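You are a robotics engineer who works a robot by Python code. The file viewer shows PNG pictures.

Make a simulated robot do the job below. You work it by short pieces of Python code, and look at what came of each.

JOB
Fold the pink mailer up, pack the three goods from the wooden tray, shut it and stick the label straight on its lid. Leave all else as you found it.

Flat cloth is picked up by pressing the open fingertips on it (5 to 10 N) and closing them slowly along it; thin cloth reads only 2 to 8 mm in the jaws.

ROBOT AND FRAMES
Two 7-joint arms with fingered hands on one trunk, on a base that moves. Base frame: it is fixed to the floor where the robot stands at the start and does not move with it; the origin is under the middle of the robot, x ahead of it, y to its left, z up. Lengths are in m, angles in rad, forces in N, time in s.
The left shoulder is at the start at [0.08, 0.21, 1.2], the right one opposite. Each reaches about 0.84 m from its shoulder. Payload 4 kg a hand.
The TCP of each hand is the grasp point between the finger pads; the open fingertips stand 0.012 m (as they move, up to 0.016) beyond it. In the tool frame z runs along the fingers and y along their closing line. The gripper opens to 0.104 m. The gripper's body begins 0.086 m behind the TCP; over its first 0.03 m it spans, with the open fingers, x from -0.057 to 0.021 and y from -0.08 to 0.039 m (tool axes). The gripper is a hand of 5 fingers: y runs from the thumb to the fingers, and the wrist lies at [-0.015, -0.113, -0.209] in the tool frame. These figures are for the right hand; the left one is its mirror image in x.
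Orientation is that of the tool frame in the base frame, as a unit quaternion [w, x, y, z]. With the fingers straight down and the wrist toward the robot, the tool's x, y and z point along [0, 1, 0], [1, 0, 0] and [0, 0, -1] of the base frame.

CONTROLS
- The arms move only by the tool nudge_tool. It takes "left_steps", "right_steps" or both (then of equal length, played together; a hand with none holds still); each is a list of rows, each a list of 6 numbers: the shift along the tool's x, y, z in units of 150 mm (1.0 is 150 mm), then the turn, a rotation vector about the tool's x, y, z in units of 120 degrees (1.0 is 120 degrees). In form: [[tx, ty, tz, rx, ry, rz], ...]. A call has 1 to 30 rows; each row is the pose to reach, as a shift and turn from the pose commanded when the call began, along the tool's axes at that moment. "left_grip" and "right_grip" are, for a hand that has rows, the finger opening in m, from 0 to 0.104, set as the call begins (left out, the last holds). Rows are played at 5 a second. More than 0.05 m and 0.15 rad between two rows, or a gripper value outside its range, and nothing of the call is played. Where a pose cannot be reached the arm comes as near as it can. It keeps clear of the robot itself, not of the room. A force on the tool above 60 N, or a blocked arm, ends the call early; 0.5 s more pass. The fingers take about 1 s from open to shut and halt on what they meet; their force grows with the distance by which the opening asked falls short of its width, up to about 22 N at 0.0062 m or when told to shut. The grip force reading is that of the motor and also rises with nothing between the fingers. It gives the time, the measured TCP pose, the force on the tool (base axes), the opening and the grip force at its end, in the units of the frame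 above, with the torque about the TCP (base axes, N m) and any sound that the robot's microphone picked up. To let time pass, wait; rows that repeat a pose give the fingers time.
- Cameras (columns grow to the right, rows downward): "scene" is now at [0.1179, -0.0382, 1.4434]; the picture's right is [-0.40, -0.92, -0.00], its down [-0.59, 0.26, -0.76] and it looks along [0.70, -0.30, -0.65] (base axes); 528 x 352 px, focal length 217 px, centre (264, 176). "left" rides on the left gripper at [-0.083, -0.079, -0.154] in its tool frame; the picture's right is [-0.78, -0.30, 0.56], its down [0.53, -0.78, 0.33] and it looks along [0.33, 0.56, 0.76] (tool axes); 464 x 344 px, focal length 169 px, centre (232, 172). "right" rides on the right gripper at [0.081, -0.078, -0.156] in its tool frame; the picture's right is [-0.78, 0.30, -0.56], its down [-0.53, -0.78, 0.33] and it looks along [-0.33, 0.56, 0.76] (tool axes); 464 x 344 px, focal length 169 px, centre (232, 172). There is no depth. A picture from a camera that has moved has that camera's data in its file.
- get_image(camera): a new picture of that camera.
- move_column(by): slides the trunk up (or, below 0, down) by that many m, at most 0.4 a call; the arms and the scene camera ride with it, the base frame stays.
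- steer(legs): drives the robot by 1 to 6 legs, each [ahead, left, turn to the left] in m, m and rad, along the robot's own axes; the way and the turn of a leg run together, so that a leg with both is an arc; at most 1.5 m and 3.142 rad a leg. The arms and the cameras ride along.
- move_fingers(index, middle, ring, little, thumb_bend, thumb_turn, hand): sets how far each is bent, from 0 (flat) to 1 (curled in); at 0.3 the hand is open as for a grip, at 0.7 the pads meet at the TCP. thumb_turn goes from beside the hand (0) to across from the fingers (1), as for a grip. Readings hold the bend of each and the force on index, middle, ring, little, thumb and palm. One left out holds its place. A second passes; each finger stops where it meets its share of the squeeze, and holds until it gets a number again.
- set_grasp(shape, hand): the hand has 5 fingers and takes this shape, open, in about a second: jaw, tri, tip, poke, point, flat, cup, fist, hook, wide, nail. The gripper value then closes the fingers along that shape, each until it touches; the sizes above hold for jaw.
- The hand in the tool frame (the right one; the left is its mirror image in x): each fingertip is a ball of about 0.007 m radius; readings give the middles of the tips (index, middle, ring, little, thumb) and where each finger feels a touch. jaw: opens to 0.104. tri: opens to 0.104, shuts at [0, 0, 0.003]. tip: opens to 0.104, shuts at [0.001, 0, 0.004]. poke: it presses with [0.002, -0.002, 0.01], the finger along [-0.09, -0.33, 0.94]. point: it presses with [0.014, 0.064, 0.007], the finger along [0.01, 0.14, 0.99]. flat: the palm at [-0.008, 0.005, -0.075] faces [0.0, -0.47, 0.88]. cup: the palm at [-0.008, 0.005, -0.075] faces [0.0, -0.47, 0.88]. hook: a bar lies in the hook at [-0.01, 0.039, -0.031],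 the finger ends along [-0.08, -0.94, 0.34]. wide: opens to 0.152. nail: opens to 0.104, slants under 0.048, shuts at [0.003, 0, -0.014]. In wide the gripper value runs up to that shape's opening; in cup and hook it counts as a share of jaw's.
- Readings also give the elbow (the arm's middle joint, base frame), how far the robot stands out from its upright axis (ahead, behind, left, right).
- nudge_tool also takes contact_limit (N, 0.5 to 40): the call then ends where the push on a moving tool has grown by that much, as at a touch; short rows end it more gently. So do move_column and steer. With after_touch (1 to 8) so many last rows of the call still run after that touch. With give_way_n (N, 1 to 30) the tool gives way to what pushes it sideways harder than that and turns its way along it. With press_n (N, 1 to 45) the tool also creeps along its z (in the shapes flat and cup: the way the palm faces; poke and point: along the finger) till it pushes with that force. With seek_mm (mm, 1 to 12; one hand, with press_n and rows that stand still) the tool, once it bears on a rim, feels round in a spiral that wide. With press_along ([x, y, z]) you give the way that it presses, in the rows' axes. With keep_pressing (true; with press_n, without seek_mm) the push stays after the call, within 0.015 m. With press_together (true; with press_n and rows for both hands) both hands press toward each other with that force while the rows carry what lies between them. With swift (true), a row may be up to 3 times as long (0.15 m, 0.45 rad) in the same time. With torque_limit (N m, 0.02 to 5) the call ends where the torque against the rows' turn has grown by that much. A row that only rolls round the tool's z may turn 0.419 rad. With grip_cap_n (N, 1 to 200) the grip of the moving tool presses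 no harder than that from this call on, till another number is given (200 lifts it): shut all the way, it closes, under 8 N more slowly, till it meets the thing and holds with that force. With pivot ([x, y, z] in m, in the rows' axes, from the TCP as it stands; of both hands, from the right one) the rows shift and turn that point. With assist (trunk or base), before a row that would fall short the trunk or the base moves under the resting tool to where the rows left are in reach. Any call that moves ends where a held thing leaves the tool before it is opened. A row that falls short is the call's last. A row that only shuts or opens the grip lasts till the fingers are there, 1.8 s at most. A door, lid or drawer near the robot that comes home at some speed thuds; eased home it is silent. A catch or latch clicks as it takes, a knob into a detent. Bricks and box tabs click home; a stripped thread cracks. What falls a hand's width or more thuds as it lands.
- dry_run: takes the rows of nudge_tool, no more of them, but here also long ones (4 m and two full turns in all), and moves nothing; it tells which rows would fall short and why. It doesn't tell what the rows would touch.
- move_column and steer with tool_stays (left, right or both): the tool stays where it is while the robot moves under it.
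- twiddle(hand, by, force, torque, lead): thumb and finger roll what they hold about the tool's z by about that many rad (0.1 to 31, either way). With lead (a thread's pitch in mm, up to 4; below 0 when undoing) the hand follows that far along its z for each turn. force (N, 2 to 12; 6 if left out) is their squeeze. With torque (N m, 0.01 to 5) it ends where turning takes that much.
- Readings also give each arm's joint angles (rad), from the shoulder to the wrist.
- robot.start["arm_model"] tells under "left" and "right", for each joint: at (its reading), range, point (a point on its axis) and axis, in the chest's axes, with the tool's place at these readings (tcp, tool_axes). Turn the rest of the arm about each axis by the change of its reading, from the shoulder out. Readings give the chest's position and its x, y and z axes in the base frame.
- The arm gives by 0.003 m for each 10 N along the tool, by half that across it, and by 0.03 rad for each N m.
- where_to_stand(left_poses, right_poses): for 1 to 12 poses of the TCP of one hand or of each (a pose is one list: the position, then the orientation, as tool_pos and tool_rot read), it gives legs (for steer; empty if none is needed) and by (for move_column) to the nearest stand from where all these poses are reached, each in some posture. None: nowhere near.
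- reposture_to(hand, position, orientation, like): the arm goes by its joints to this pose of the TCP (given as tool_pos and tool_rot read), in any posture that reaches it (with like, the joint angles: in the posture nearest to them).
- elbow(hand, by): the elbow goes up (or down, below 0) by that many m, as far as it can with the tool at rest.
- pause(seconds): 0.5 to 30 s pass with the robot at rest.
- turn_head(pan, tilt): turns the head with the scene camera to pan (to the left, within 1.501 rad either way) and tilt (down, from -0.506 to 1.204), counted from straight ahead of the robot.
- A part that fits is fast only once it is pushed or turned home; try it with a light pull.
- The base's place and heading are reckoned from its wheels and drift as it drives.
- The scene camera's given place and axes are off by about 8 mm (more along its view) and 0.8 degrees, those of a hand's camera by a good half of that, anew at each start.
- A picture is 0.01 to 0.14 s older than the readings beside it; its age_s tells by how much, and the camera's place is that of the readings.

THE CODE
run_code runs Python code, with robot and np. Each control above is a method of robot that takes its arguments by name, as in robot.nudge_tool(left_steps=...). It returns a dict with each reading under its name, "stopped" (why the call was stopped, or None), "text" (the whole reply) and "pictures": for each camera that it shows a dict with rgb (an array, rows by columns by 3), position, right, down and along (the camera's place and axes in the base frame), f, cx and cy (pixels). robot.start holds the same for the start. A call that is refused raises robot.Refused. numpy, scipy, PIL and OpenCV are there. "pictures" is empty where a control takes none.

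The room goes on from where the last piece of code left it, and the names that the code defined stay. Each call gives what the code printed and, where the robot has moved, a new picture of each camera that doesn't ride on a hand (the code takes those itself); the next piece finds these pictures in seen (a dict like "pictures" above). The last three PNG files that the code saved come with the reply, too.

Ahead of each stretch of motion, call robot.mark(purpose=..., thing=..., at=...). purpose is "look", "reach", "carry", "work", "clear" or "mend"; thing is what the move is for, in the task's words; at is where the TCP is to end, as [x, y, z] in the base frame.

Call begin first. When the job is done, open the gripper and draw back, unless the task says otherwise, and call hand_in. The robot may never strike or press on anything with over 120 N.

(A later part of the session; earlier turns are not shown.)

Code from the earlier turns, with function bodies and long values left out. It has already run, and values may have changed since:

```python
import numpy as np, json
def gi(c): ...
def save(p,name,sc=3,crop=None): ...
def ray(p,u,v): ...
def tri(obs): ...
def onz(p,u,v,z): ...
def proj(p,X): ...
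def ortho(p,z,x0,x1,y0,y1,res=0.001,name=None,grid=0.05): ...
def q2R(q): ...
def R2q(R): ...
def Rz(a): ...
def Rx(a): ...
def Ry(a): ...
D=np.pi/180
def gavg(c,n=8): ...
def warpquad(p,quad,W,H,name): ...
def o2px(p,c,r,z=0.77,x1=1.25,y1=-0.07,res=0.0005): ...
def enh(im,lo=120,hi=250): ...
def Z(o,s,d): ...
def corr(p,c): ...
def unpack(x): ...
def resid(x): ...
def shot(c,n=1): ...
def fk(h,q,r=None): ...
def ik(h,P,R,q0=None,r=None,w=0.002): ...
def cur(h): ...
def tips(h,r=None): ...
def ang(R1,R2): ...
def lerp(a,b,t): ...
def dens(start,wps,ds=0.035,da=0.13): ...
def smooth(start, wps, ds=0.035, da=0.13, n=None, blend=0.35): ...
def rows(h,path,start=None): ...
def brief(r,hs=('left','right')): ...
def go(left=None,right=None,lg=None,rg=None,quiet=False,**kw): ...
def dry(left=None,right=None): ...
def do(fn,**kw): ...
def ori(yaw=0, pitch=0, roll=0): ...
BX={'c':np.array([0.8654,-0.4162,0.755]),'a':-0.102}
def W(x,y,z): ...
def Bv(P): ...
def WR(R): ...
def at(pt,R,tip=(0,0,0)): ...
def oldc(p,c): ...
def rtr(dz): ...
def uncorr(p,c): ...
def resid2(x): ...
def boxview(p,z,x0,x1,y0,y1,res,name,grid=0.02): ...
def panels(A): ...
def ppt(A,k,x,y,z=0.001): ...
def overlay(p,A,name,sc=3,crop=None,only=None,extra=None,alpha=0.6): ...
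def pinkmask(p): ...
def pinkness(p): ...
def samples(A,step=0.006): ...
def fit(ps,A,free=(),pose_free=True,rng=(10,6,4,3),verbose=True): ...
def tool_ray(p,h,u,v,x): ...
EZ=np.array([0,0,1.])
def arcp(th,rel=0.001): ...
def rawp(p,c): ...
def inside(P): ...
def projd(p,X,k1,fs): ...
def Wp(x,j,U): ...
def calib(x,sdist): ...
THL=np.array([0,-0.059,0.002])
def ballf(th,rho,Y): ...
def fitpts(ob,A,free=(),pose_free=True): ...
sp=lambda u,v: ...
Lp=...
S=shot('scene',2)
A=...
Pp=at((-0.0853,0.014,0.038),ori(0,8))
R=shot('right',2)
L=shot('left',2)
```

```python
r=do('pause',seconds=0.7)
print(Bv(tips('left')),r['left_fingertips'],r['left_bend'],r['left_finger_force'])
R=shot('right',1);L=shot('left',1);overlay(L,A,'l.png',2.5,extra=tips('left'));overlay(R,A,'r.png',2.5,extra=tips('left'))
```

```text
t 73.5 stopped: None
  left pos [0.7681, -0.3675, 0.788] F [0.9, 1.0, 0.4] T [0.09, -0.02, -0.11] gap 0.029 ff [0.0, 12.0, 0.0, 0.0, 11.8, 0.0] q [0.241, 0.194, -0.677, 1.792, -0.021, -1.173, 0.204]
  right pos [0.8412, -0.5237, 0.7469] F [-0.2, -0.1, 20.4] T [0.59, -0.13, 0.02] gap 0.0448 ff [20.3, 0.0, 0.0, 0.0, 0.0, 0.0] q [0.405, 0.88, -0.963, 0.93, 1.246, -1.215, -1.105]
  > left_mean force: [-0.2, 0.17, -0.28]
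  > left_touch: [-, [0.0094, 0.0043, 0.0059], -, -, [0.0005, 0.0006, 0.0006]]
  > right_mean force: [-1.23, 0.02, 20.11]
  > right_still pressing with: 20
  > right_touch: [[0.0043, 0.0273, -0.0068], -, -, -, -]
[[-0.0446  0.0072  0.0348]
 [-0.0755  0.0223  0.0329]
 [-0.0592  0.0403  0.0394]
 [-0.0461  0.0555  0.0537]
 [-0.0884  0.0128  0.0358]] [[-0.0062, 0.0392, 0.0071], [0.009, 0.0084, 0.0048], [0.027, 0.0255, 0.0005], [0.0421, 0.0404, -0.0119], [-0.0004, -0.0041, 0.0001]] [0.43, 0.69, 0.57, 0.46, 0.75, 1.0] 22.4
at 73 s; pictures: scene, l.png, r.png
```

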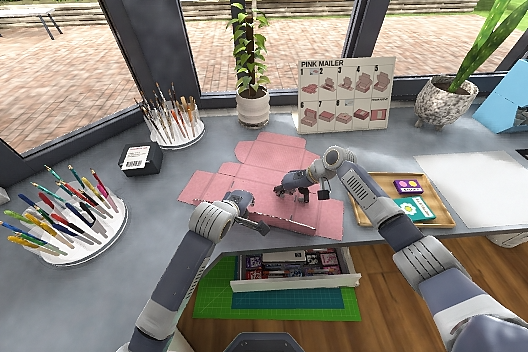

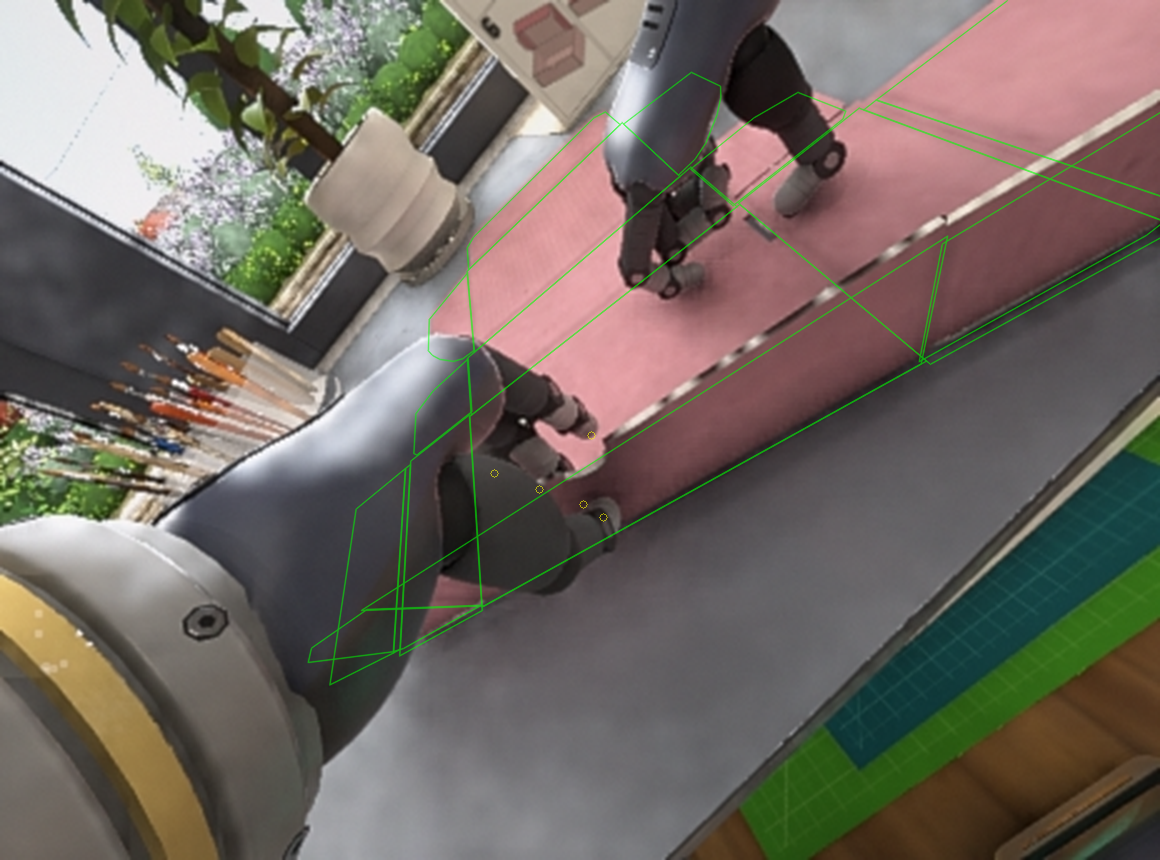

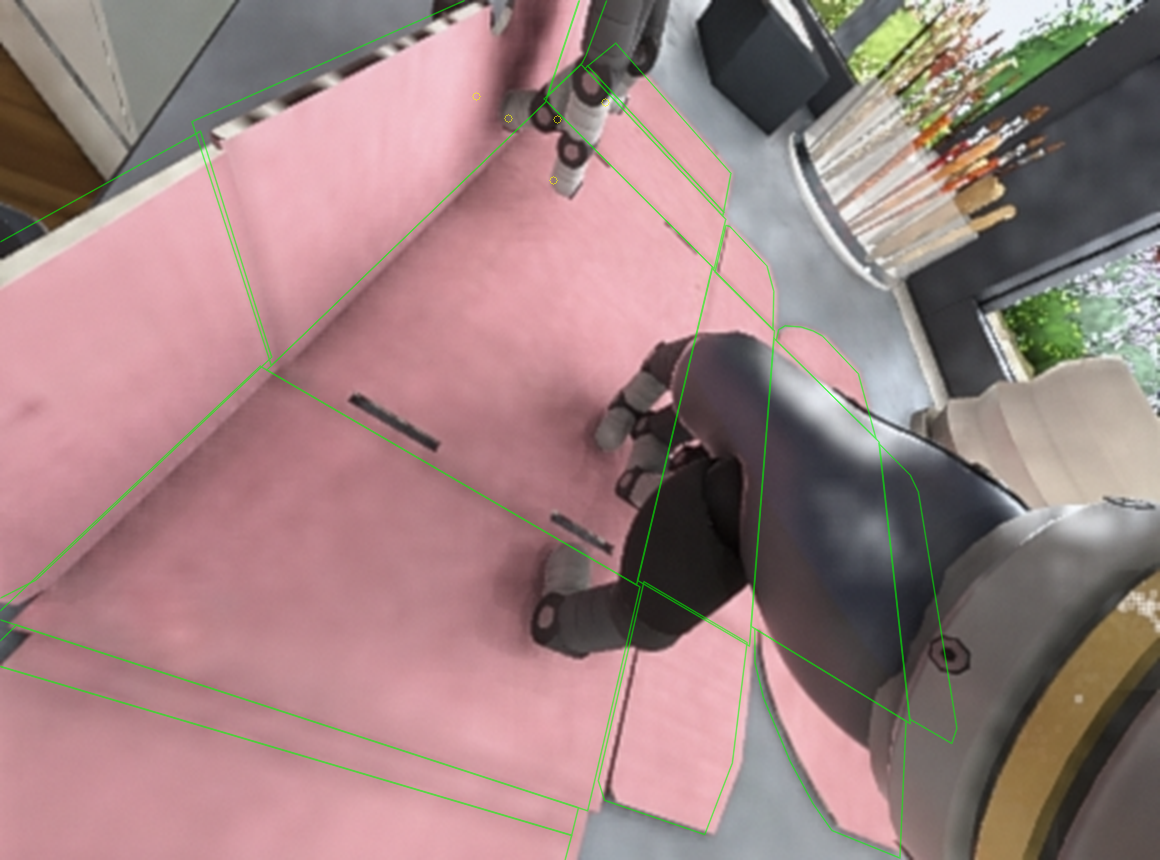

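```python
r=do('move_fingers',index=0.8,ring=0.8,hand='left')
print(Bv(tips('left')),r['left_fingertips'],r['left_bend'],r['left_finger_force'])
```

```text
t 74.8 stopped: None
  left pos [0.7681, -0.3676, 0.7884] F [0.7, 0.8, -0.3] T [-0.03, 0.02, -0.28] gap 0.0001 ff [0.7, 9.6, 6.0, 0.0, 16.3, 0.1] q [0.244, 0.195, -0.677, 1.792, -0.012, -1.173, 0.192]
  right pos [0.8409, -0.5235, 0.7469] F [-2.1, 0.2, 20.3] T [0.57, -0.13, 0.09] gap 0.044 ff [20.3, 0.1, 0.1, 0.0, 0.0, 0.0] q [0.407, 0.88, -0.963, 0.932, 1.246, -1.215, -1.105]
  > left_mean force: [1.01, 1.09, 0.04]
  > left_touch: [[-0.0061, 0.0028, 0.0029], [0.0077, 0.0008, 0.0048], [0.0274, -0.0001, -0.0063], -, [-0.0025, -0.0018, 0.0008]]
  > right_mean force: [-1.35, 0.25, 20.05]
  > right_still pressing with: 20
  > right_touch: [[0.0043, 0.0263, -0.0073], -, -, -, -]
[[-0.0768  0.0064  0.0345]
 [-0.0789  0.0212  0.0331]
 [-0.0811  0.0405  0.0429]
 [-0.0478  0.0551  0.0526]
 [-0.0907  0.0115  0.0355]] [[-0.0067, 0.0072, 0.0034], [0.0081, 0.0048, 0.0045], [0.0274, 0.0039, -0.0056], [0.0422, 0.0381, -0.0107], [-0.0017, -0.0065, 0.0005]] [0.7, 0.7, 0.72, 0.47, 0.66, 1.0] 16.0
at 75 s; pictures: scene
```

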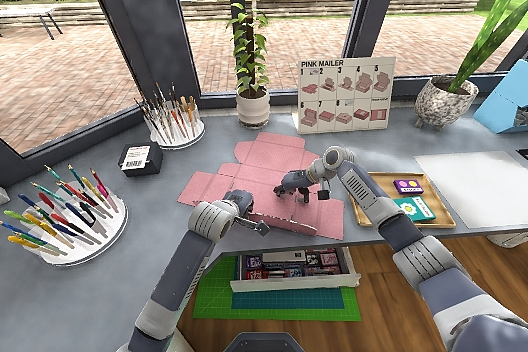

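```python
r=do('move_fingers',ring=0.62,hand='left')
print(Bv(tips('left')),r['left_bend'],r['left_finger_force'])
```

```text
t 75.8 stopped: None
  left pos [0.7682, -0.3677, 0.7885] F [0.6, -0.9, 0.2] T [0.02, -0.03, -0.08] gap 0.0001 ff [1.5, 12.0, 0.0, 0.1, 13.6, 0.1] q [0.241, 0.195, -0.677, 1.792, -0.019, -1.173, 0.201]
  right pos [0.8407, -0.5239, 0.7469] F [-2.6, -0.5, 19.9] T [0.55, -0.12, 0.09] gap 0.0446 ff [20.4, 0.0, 0.1, 0.0, 0.0, 0.0] q [0.407, 0.88, -0.963, 0.93, 1.248, -1.215, -1.107]
  > left_mean force: [0.41, 0.55, -0.07]
  > left_touch: [[-0.0054, 0.0035, 0.003], [0.0073, 0.0014, 0.0049], -, -, [-0.0018, -0.0009, 0.0017]]
  > right_mean force: [-1.94, -0.42, 20.53]
  > right_still pressing with: 20
  > right_touch: [[0.0051, 0.0262, -0.0073], -, -, -, -]
[[-0.0759  0.0057  0.0343]
 [-0.0774  0.0196  0.0332]
 [-0.0662  0.0409  0.0427]
 [-0.048   0.0553  0.0529]
 [-0.0903  0.0114  0.035 ]] [0.7, 0.7, 0.63, 0.47, 0.67, 1.0] 13.5
at 76 s; pictures: scene
```

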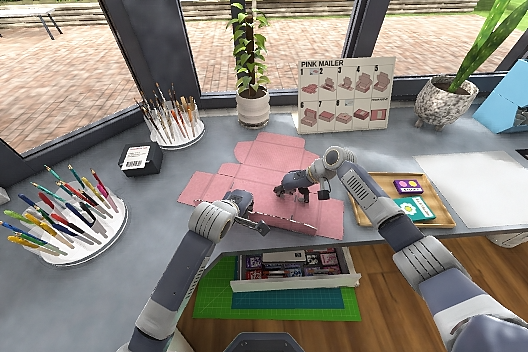

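```python
pl,Rl=cur('left');pr,Rr=cur('right')
relP=Bv(pl);relR=Rz(BX['a']).T@Rl;old=dict(BX)
def boxpose(c,a): return np.array([c[0],c[1],BX['c'][2]])+Rz(a)@relP,Rz(a)@relR
c1=np.array([0.723,-0.412]);a1=-5*D
ts=[0,0,0.04,0.13,0.26,0.41,0.56,0.71,0.84,0.94,1.0]
Lp=[boxpose(old['c'][:2]+(c1-old['c'][:2])*t,old['a']+(a1-old['a'])*t) for t in ts]
BX['c']=np.r_[c1,0.7515];BX['a']=a1
IF=np.array([0.02,0.106,-0.019])
Rp=smooth((pr,Rr),[(pr+EZ*0.06,Rr),at((0.135,-0.215,0.105),ori(80,12),IF)],n=len(Lp),blend=0.2)
robot.mark(purpose='carry',thing='pink mailer',at=[float(v) for v in Lp[-1][0]])
dry(left=Lp,right=Rp)
r=go(left=Lp,right=Rp)
R=shot('right',2);S=shot('scene',2);L=shot('left',2);A['f']=85
A=fit([S,R,L],A,rng=(14,10,6,4,3))
print(Bv(tips('left'))[[0,1,4]])
overlay(L,A,'l.png',2.5,extra=tips('left'));overlay(S,A,'s.png',5,(130,110,400,330))
```

```text
DRY every row is in reach
left fingertips at the last pose, as now bent (base frame): [[0.648, -0.4, 0.787], [0.648, -0.386, 0.785], [0.661, -0.366, 0.795], [0.68, -0.352, 0.805], [0.635, -0.393, 0.787]]
right fingertips at the last pose, as now bent (base frame): [[0.836, -0.713, 0.829], [0.836, -0.753, 0.855], [0.85, -0.762, 0.862], [0.86, -0.767, 0.868], [0.821, -0.77, 0.819]]
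t 78.5 stopped: None
  left pos [0.6422, -0.3928, 0.7885] F [0.6, -0.1, 0.4] T [0.0, -0.04, -0.03] gap 0.0001 ff [3.1, 10.5, 0.0, 0.0, 13.3, 0.0] q [0.037, -0.126, -0.852, 2.028, -0.627, -1.351, 0.719]
  right pos [0.8306, -0.7386, 0.8089] F [0.0, -0.5, -0.3] T [0.0, -0.05, 0.01] gap 0.0447 ff [0.0, 0.0, 0.0, 0.0, 0.0, 0.0] q [0.651, 1.108, -0.744, 0.499, 1.473, -1.618, -1.714]
  > left_touch: [[-0.0074, 0.0047, 0.0031], [0.0066, 0.0026, 0.004], -, -, [-0.0011, 0.0, 0.0004]]
  > left joints allow a turn about the tool's z of: [4.712, -0.698]
  > right joints allow a turn about the tool's z of: [3.84, -0.175]
fit [ 0.7284 -0.4091  0.7515] 2.9 {} n [347, 226, 231] med 0.69
[[-0.0764  0.0126  0.0346]
 [-0.0777  0.0261  0.0332]
 [-0.0902  0.019   0.0356]]
at 79 s; pictures: scene, l.png, s.png
```

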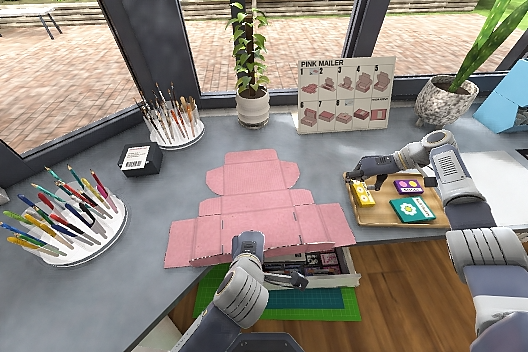

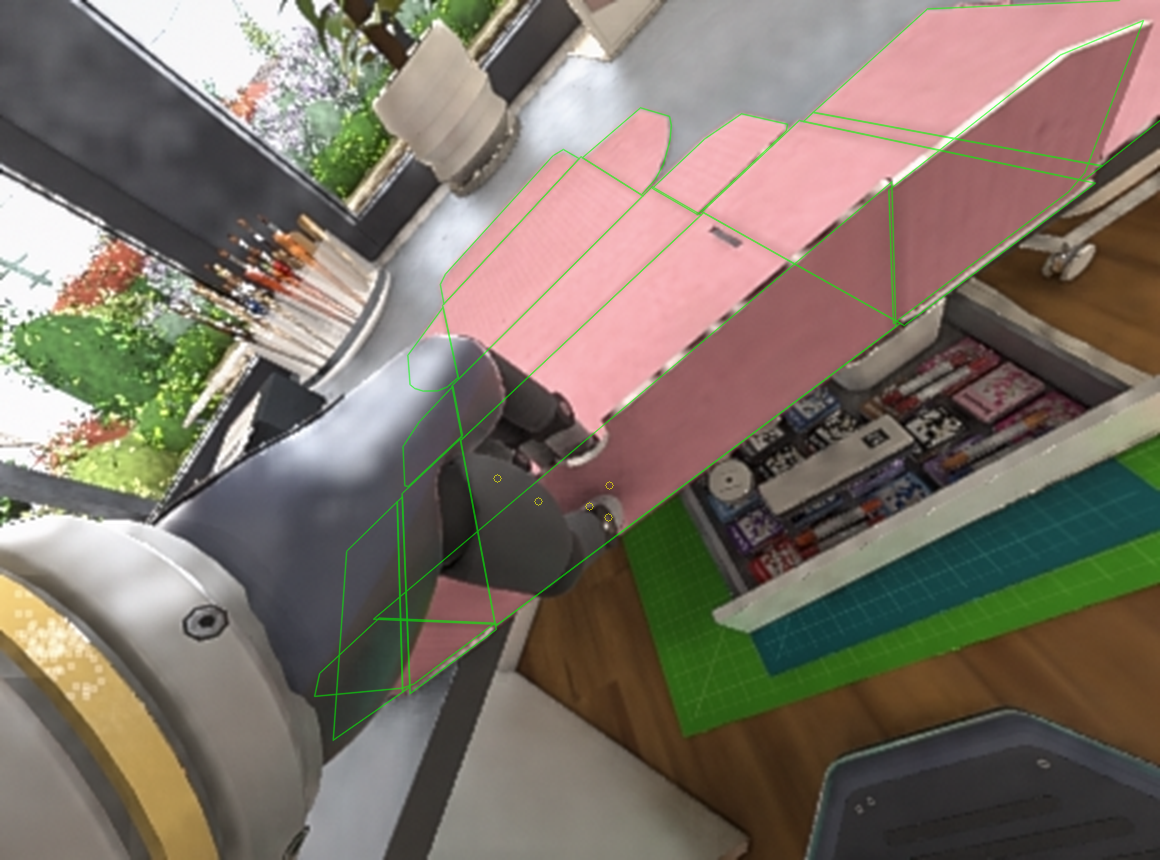

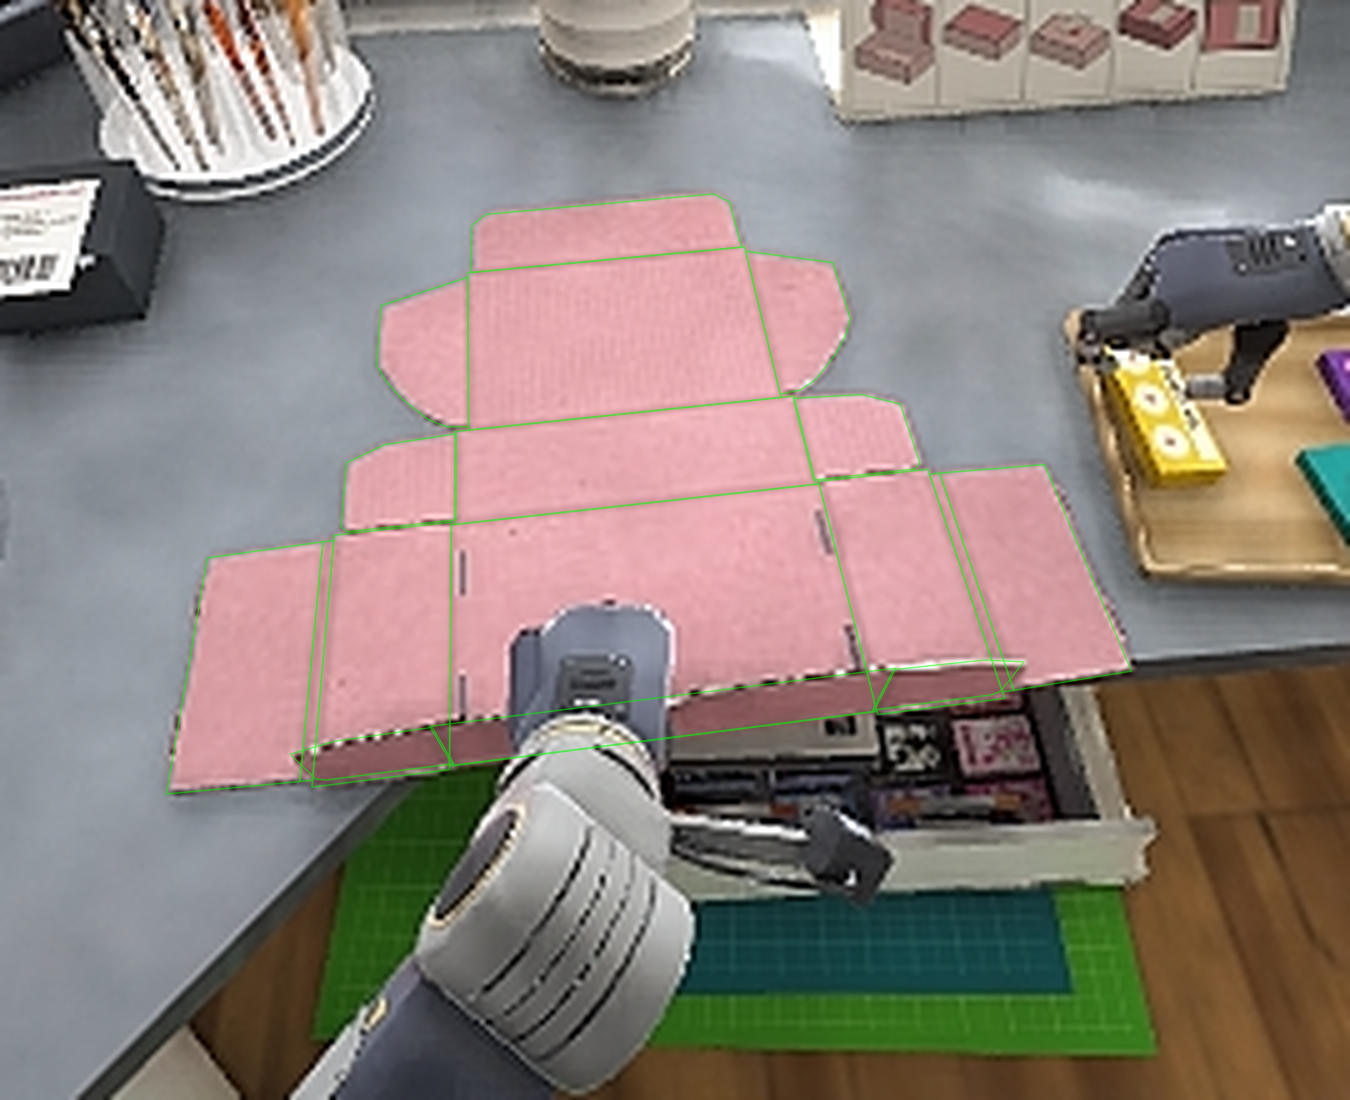

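```python
robot.mark(purpose='work',thing='pink mailer',at=[float(v) for v in cur('left')[0]+[-0.01,0,-0.012]])
r=do('set_grasp',shape='flat',hand='right')
print(r['right_fingertips'],r['right_bend'])
pl,Rl=cur('left');pl0,Rl0=pl,Rl
piv=np.array([0.672,-0.39,0.751])
def tiltp(t,base=(pl0,Rl0)): 
    Q=Ry(-t*D);return piv+Q@(base[0]-piv)-EZ*0.002*min(1,t/8),Q@base[1]
r=go(left=[tiltp(t) for t in (3,7,12,16,19,20)])
R=shot('right',2);S=shot('scene',2);L=shot('left',2)
overlay(R,A,'r.png',3,extra=tips('right'));overlay(L,A,'l.png',2.5,extra=tips('left'));overlay(S,A,'s.png',5,(130,110,400,330))
```

```text
t 79.4 stopped: None
  left pos [0.642, -0.3928, 0.7881] F [0.6, -0.5, 1.2] T [-0.02, -0.06, -0.05] gap 0.0001 ff [3.1, 10.6, 0.1, 0.0, 13.2, 0.1] q [0.038, -0.127, -0.852, 2.028, -0.627, -1.349, 0.719]
  right pos [0.8305, -0.7385, 0.8086] F [-0.1, -0.2, 0.3] T [0.0, 0.01, -0.03] gap 0.0959 ff [0.1, 0.0, 0.0, 0.0, 0.0, 0.1] q [0.651, 1.107, -0.745, 0.501, 1.471, -1.618, -1.712]
  > left_touch: [[-0.006, 0.0041, 0.0029], [0.0072, 0.0021, 0.0041], -, -, [-0.001, -0.0007, 0.0014]]
[[0.0113, 0.0928, -0.0214], [-0.0109, 0.104, -0.0161], [-0.0342, 0.0909, -0.0173], [-0.0557, 0.0659, -0.0281], [0.0483, 0.0536, -0.0473]] [0.03, 0.02, 0.06, 0.15, 0.34, 0.11]
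t 81.0 stopped: None
  left pos [0.6302, -0.3927, 0.7795] F [-2.0, 0.7, 12.0] T [0.05, -0.15, -0.08] gap 0.0001 ff [4.0, 13.7, 0.0, 0.0, 14.9, 0.1] q [-0.066, -0.456, -0.761, 1.932, -1.283, -0.876, 1.119]
  right pos [0.8302, -0.7382, 0.8091] F [-0.7, 0.1, -0.2] T [-0.02, 0.0, -0.02] gap 0.0959 ff [0.0, 0.0, 0.1, 0.0, 0.0, 0.0] q [0.648, 1.11, -0.744, 0.492, 1.473, -1.616, -1.716]
  > left_touch: [[-0.007, 0.0047, 0.0037], [0.007, 0.0033, 0.0039], -, -, [-0.0006, 0.0017, -0.0003]]
  > left joints allow a turn about the tool's z of: [2.618, -1.047]
at 81 s; pictures: scene, r.png, l.png, s.png
```

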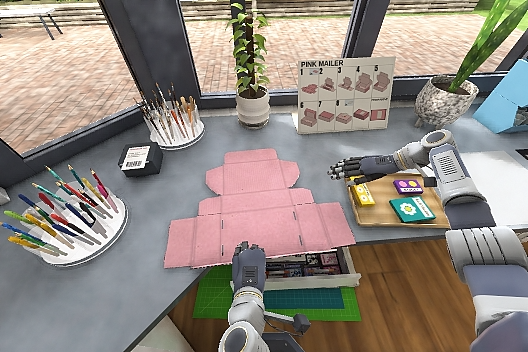

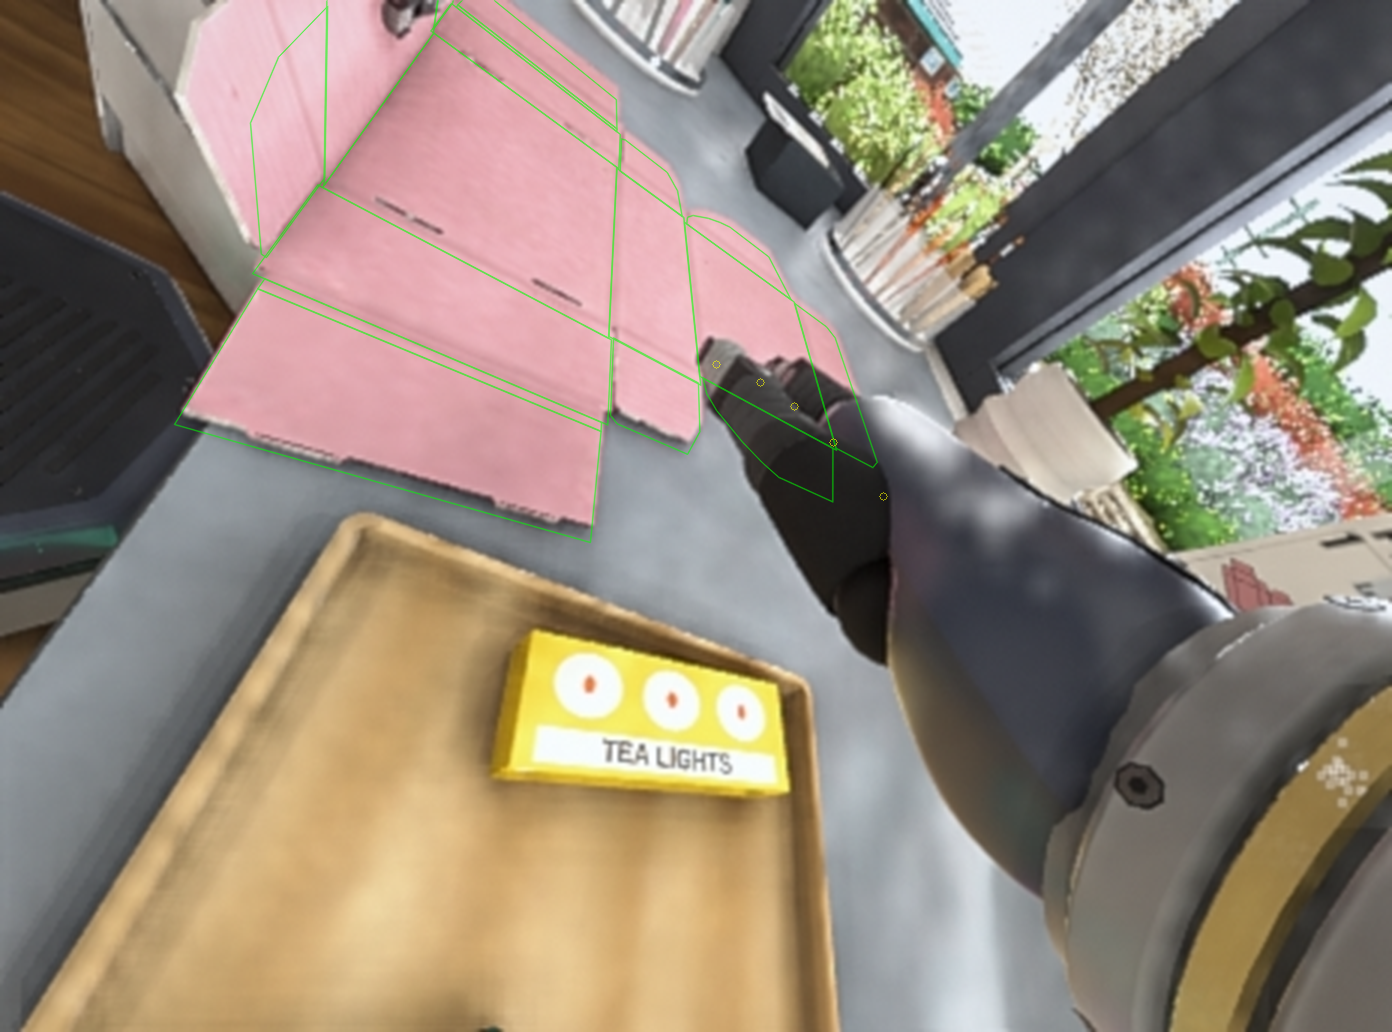

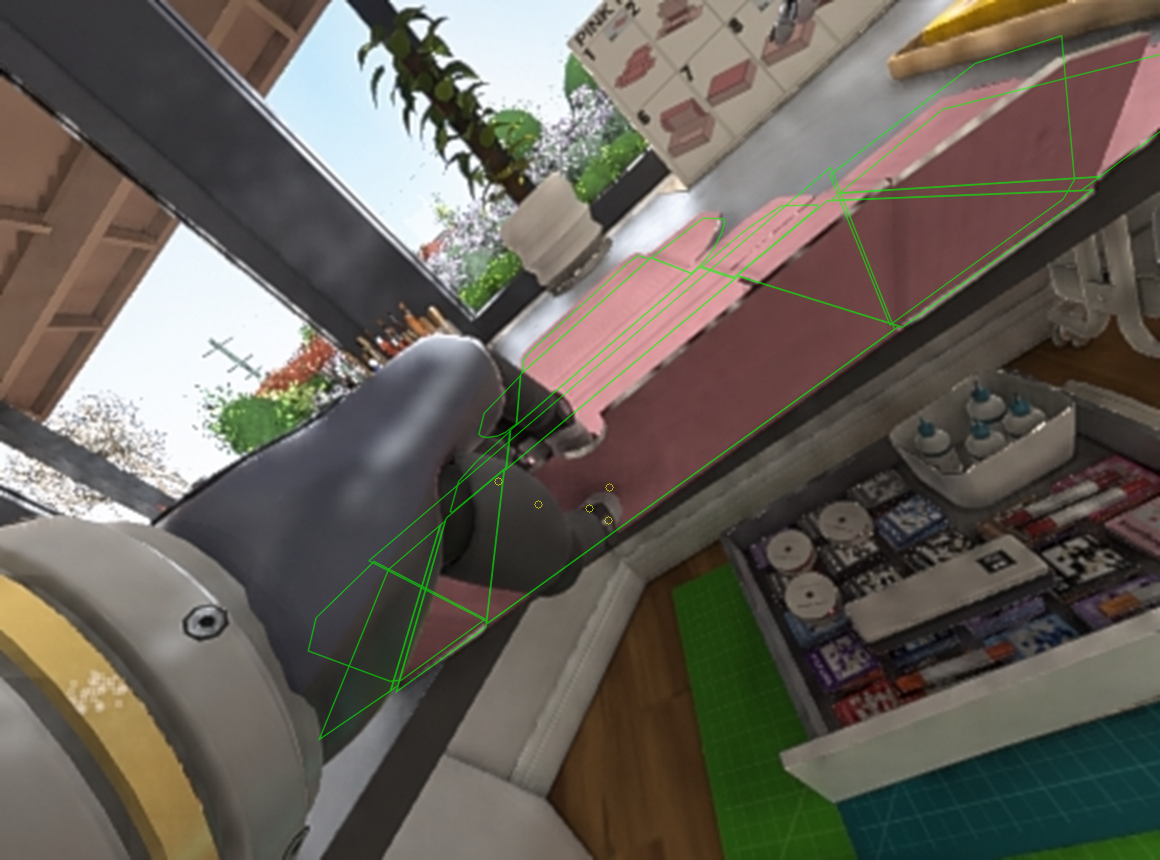

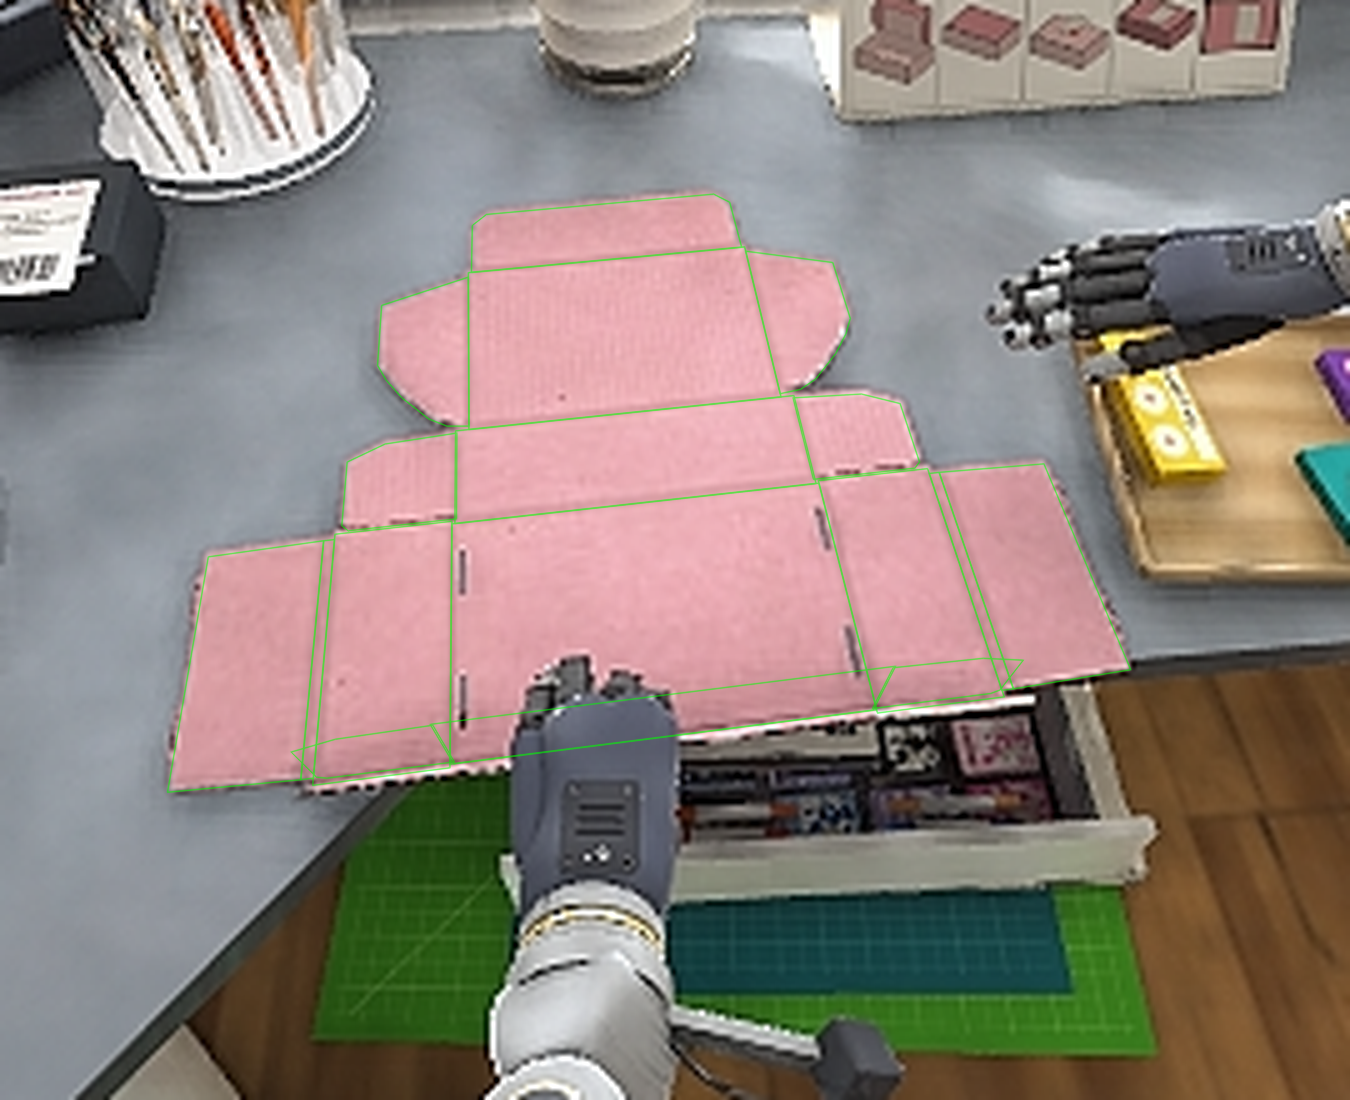

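```python
pl,Rl=cur('left');Rl2=Ry(6*D)@Rl
robot.mark(purpose='mend',thing='pink mailer',at=[float(v) for v in pl+[0.012,0,0.08]])
r=go(left=[lerp((pl,Rl),(pl+[0.012,0,0.082],Rl2),t) for t in (0.12,0.3,0.52,0.74,0.91,1.0,1.0)])
R=shot('right',2);S=shot('scene',2);L=shot('left',2)
overlay(R,A,'r.png',3,extra=tips('right'));overlay(L,A,'l.png',2.5,extra=tips('left'));overlay(S,A,'s.png',5,(130,110,400,330))
```

```text
t 83.4 stopped: None
  left pos [0.6422, -0.3937, 0.8565] F [-0.2, -0.6, 0.3] T [0.02, 0.01, -0.09] gap 0.0001 ff [3.5, 9.8, 0.0, 0.0, 13.0, 0.0] q [0.047, -0.201, -0.99, 2.15, -0.925, -1.295, 0.757]
  right pos [0.8308, -0.7384, 0.8089] F [0.5, -0.3, -0.5] T [-0.02, -0.03, 0.01] gap 0.0959 ff [0.0, 0.1, 0.0, 0.0, 0.0, 0.1] q [0.649, 1.108, -0.745, 0.499, 1.471, -1.618, -1.712]
  > left_touch: [[-0.0069, 0.0054, 0.0016], [0.0057, 0.004, 0.0037], -, -, [-0.0028, 0.0023, 0.0005]]
  > left joints allow a turn about the tool's z of: [5.236, -0.524]
at 83 s; pictures: scene, r.png, l.png, s.png
```

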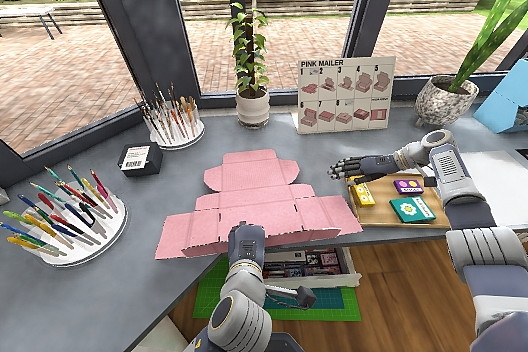

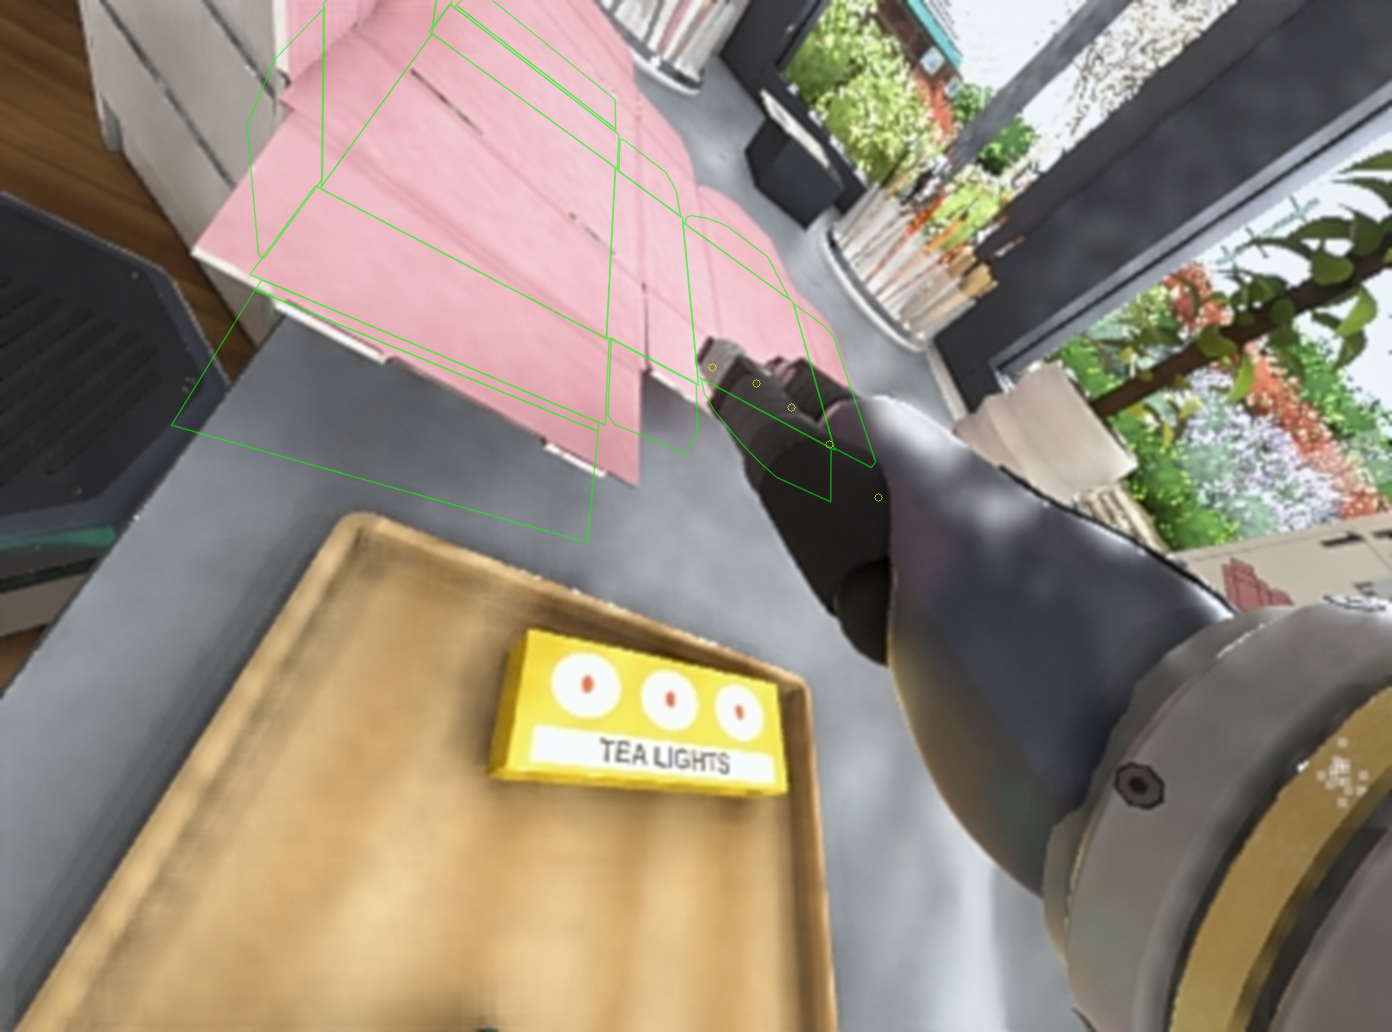

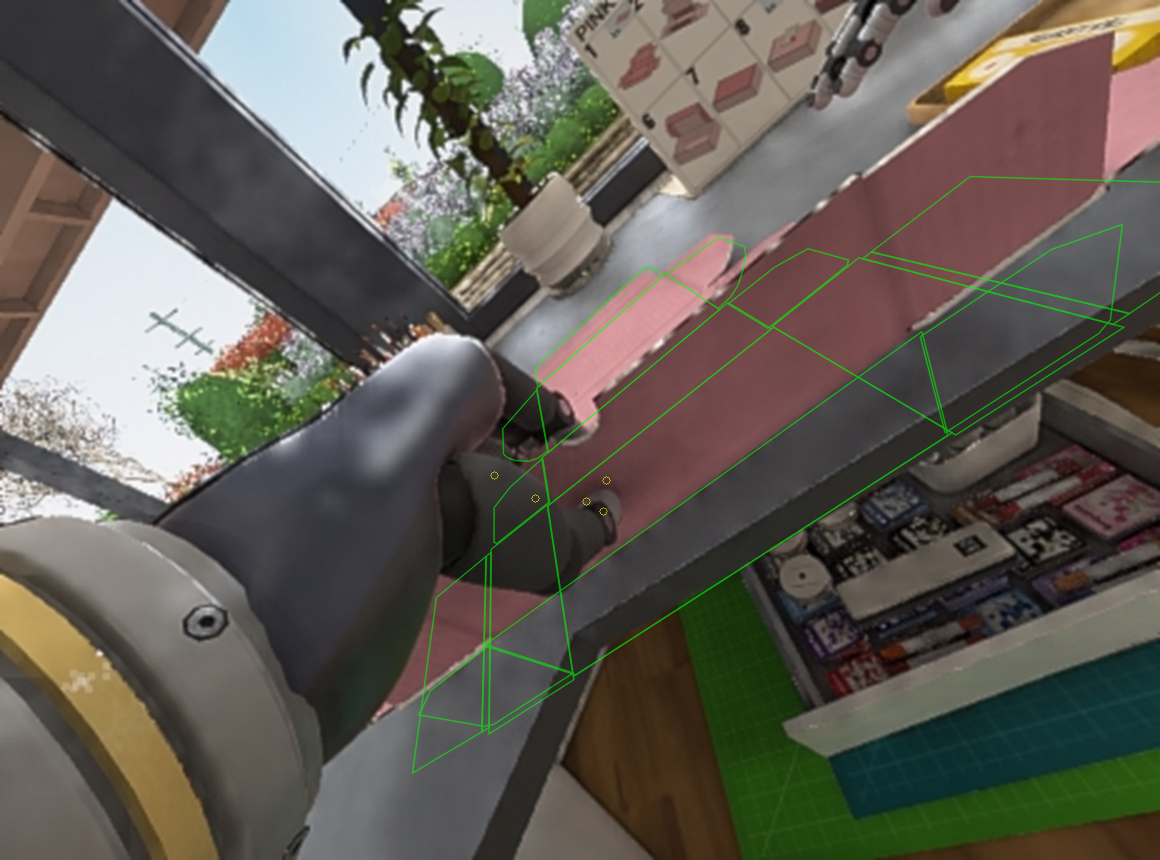

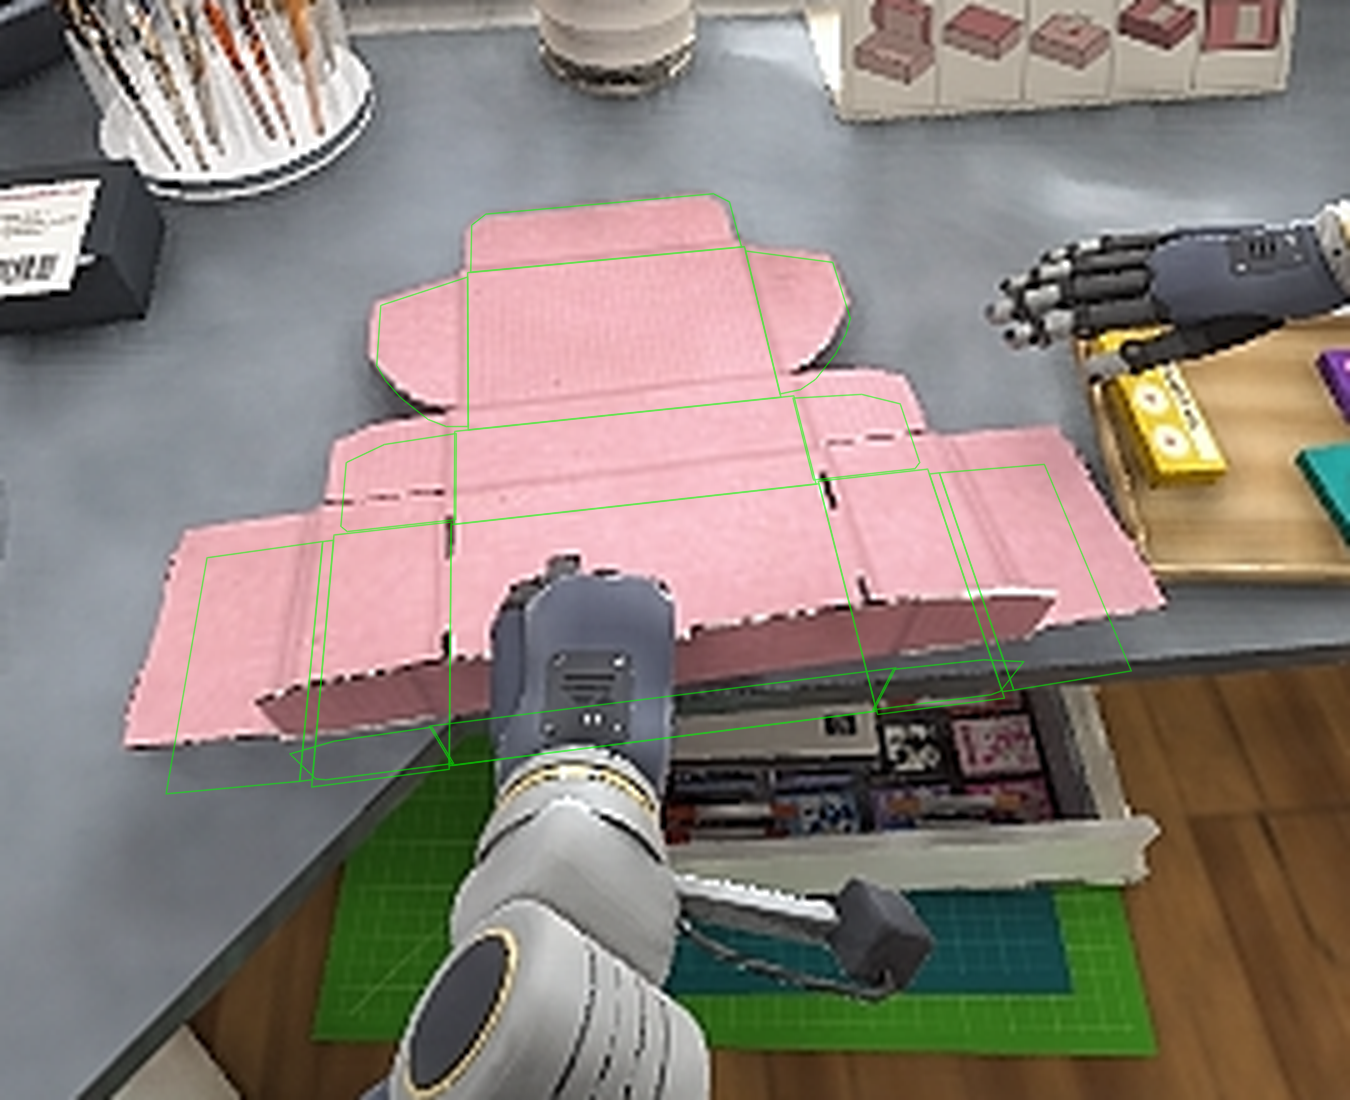

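```python
_panels0=panels
def panels(A):
    P=_panels0(A)
    if any(k in A for k in('pitch','roll','z')):
        G=np.eye(4);G[:3,:3]=Ry(A.get('pitch',0)*D)@Rx(A.get('roll',0)*D);G[2,3]=A.get('z',0)/1000
        P={k:(G@T,poly) for k,(T,poly) in P.items()}
    return P
A1=dict(f=75,pitch=10,roll=0,z=55,b=3,l=3,t=3,sR=-2,sL=-2)
ob=[(S,'iL',(-.0745,.281),sp(124,746)),(S,'iL',(.0745,.281),sp(186,531)),(S,'iR',(-.0745,-.281),sp(1166,604)),(S,'iR',(.0745,-.281),sp(1058,427)),(S,'wR',(.284,-.18),sp(830,254)),(S,'wL',(.284,.18),sp(372,298)),(S,'efR',(-.138,-.1965),sp(1055,596)),(S,'efL',(-.138,.1965),sp(256,702)),(S,'ebR',(.138,-.1965),sp(908,376)),
(R,'iR',(-.0745,-.281),np.array([194,250])/3),(R,'iR',(.0745,-.281),np.array([637,486])/3),(R,'ebR',(.087,-.1965),np.array([650,372])/3),(L,'f',(-.155,-.122),np.array([858,176])/2.5),(L,'efR',(-.138,-.1965),np.array([1112,34])/2.5),(L,'wR',(.284,-.18),np.array([718,235])/2.5)]
fr=['f','pitch','roll','z','b','l','sR','sL']
A1=fitpts(ob,A1,free=fr);A1=fit([S,R,L],A1,free=fr+['t'],rng=(4,3))
for k,x,y in [('base',-.079,0),('base',.079,-.124),('iR',.0745,-.281),('iR',-.0745,-.281),('ebR',.087,-.1965),('ebR',.138,-.1965),('b',.155,-.12),('wR',.223,-.18),('t',.378,0)]: print(k,x,y,ppt(A1,k,x,y))
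overlay(R,A1,'r.png',3,extra=tips('right'));overlay(S,A1,'s.png',5,(130,110,400,330))
print(Bv(tips('right')))
```

```text
fitpts [ 0.7319 -0.4057  0.7515] 3.01 {'f': 69.3, 'pitch': 11.0, 'roll': 0.5, 'z': 56.3, 'b': 5.1, 'l': -5.6, 'sR': 1.8, 'sL': -4.3} [-0.9  0.7 -0.2  0.2 -0.6  0.3 -0.7 -0.9 -0.2  0.8  0.3  0.1 -0.7  1.3
 -2.7 -0.9 -1.2 -0.6 -1.7 -0.4  1.6  2.2  1.1  2.4  1.2  0.7 -1.2 -0.8
 -1.7  0.4]
fit [ 0.7274 -0.41    0.7515] 3.92 {'f': 78.0, 'pitch': 9.5, 'roll': 0.5, 'z': 54.3, 'b': 1.6, 'l': 0.4, 'sR': 3.4, 'sL': 1.5, 't': 1.2} n [358, 194, 246] med 0.35
base -0.079 0 [-0.0778 -0.      0.0683]
base 0.079 -0.124 [ 0.0779 -0.124   0.0412]
iR 0.0745 -0.281 [ 0.0748 -0.2808  0.0498]
iR -0.0745 -0.281 [-0.0722 -0.2808  0.0743]
ebR 0.087 -0.1965 [ 0.0857 -0.1965  0.0395]
ebR 0.138 -0.1965 [ 0.1362 -0.1965  0.0324]
b 0.155 -0.12 [ 0.1532 -0.12    0.0308]
wR 0.223 -0.18 [ 0.2205 -0.18    0.0214]
t 0.378 0 [ 0.3746 -0.0001  0.0041]
[[ 0.0988 -0.2462  0.0995]
 [ 0.1238 -0.2436  0.0958]
 [ 0.1422 -0.259   0.0983]
 [ 0.1549 -0.2892  0.1064]
 [ 0.0586 -0.2763  0.1151]]
at 83 s; pictures: r.png, s.png
```

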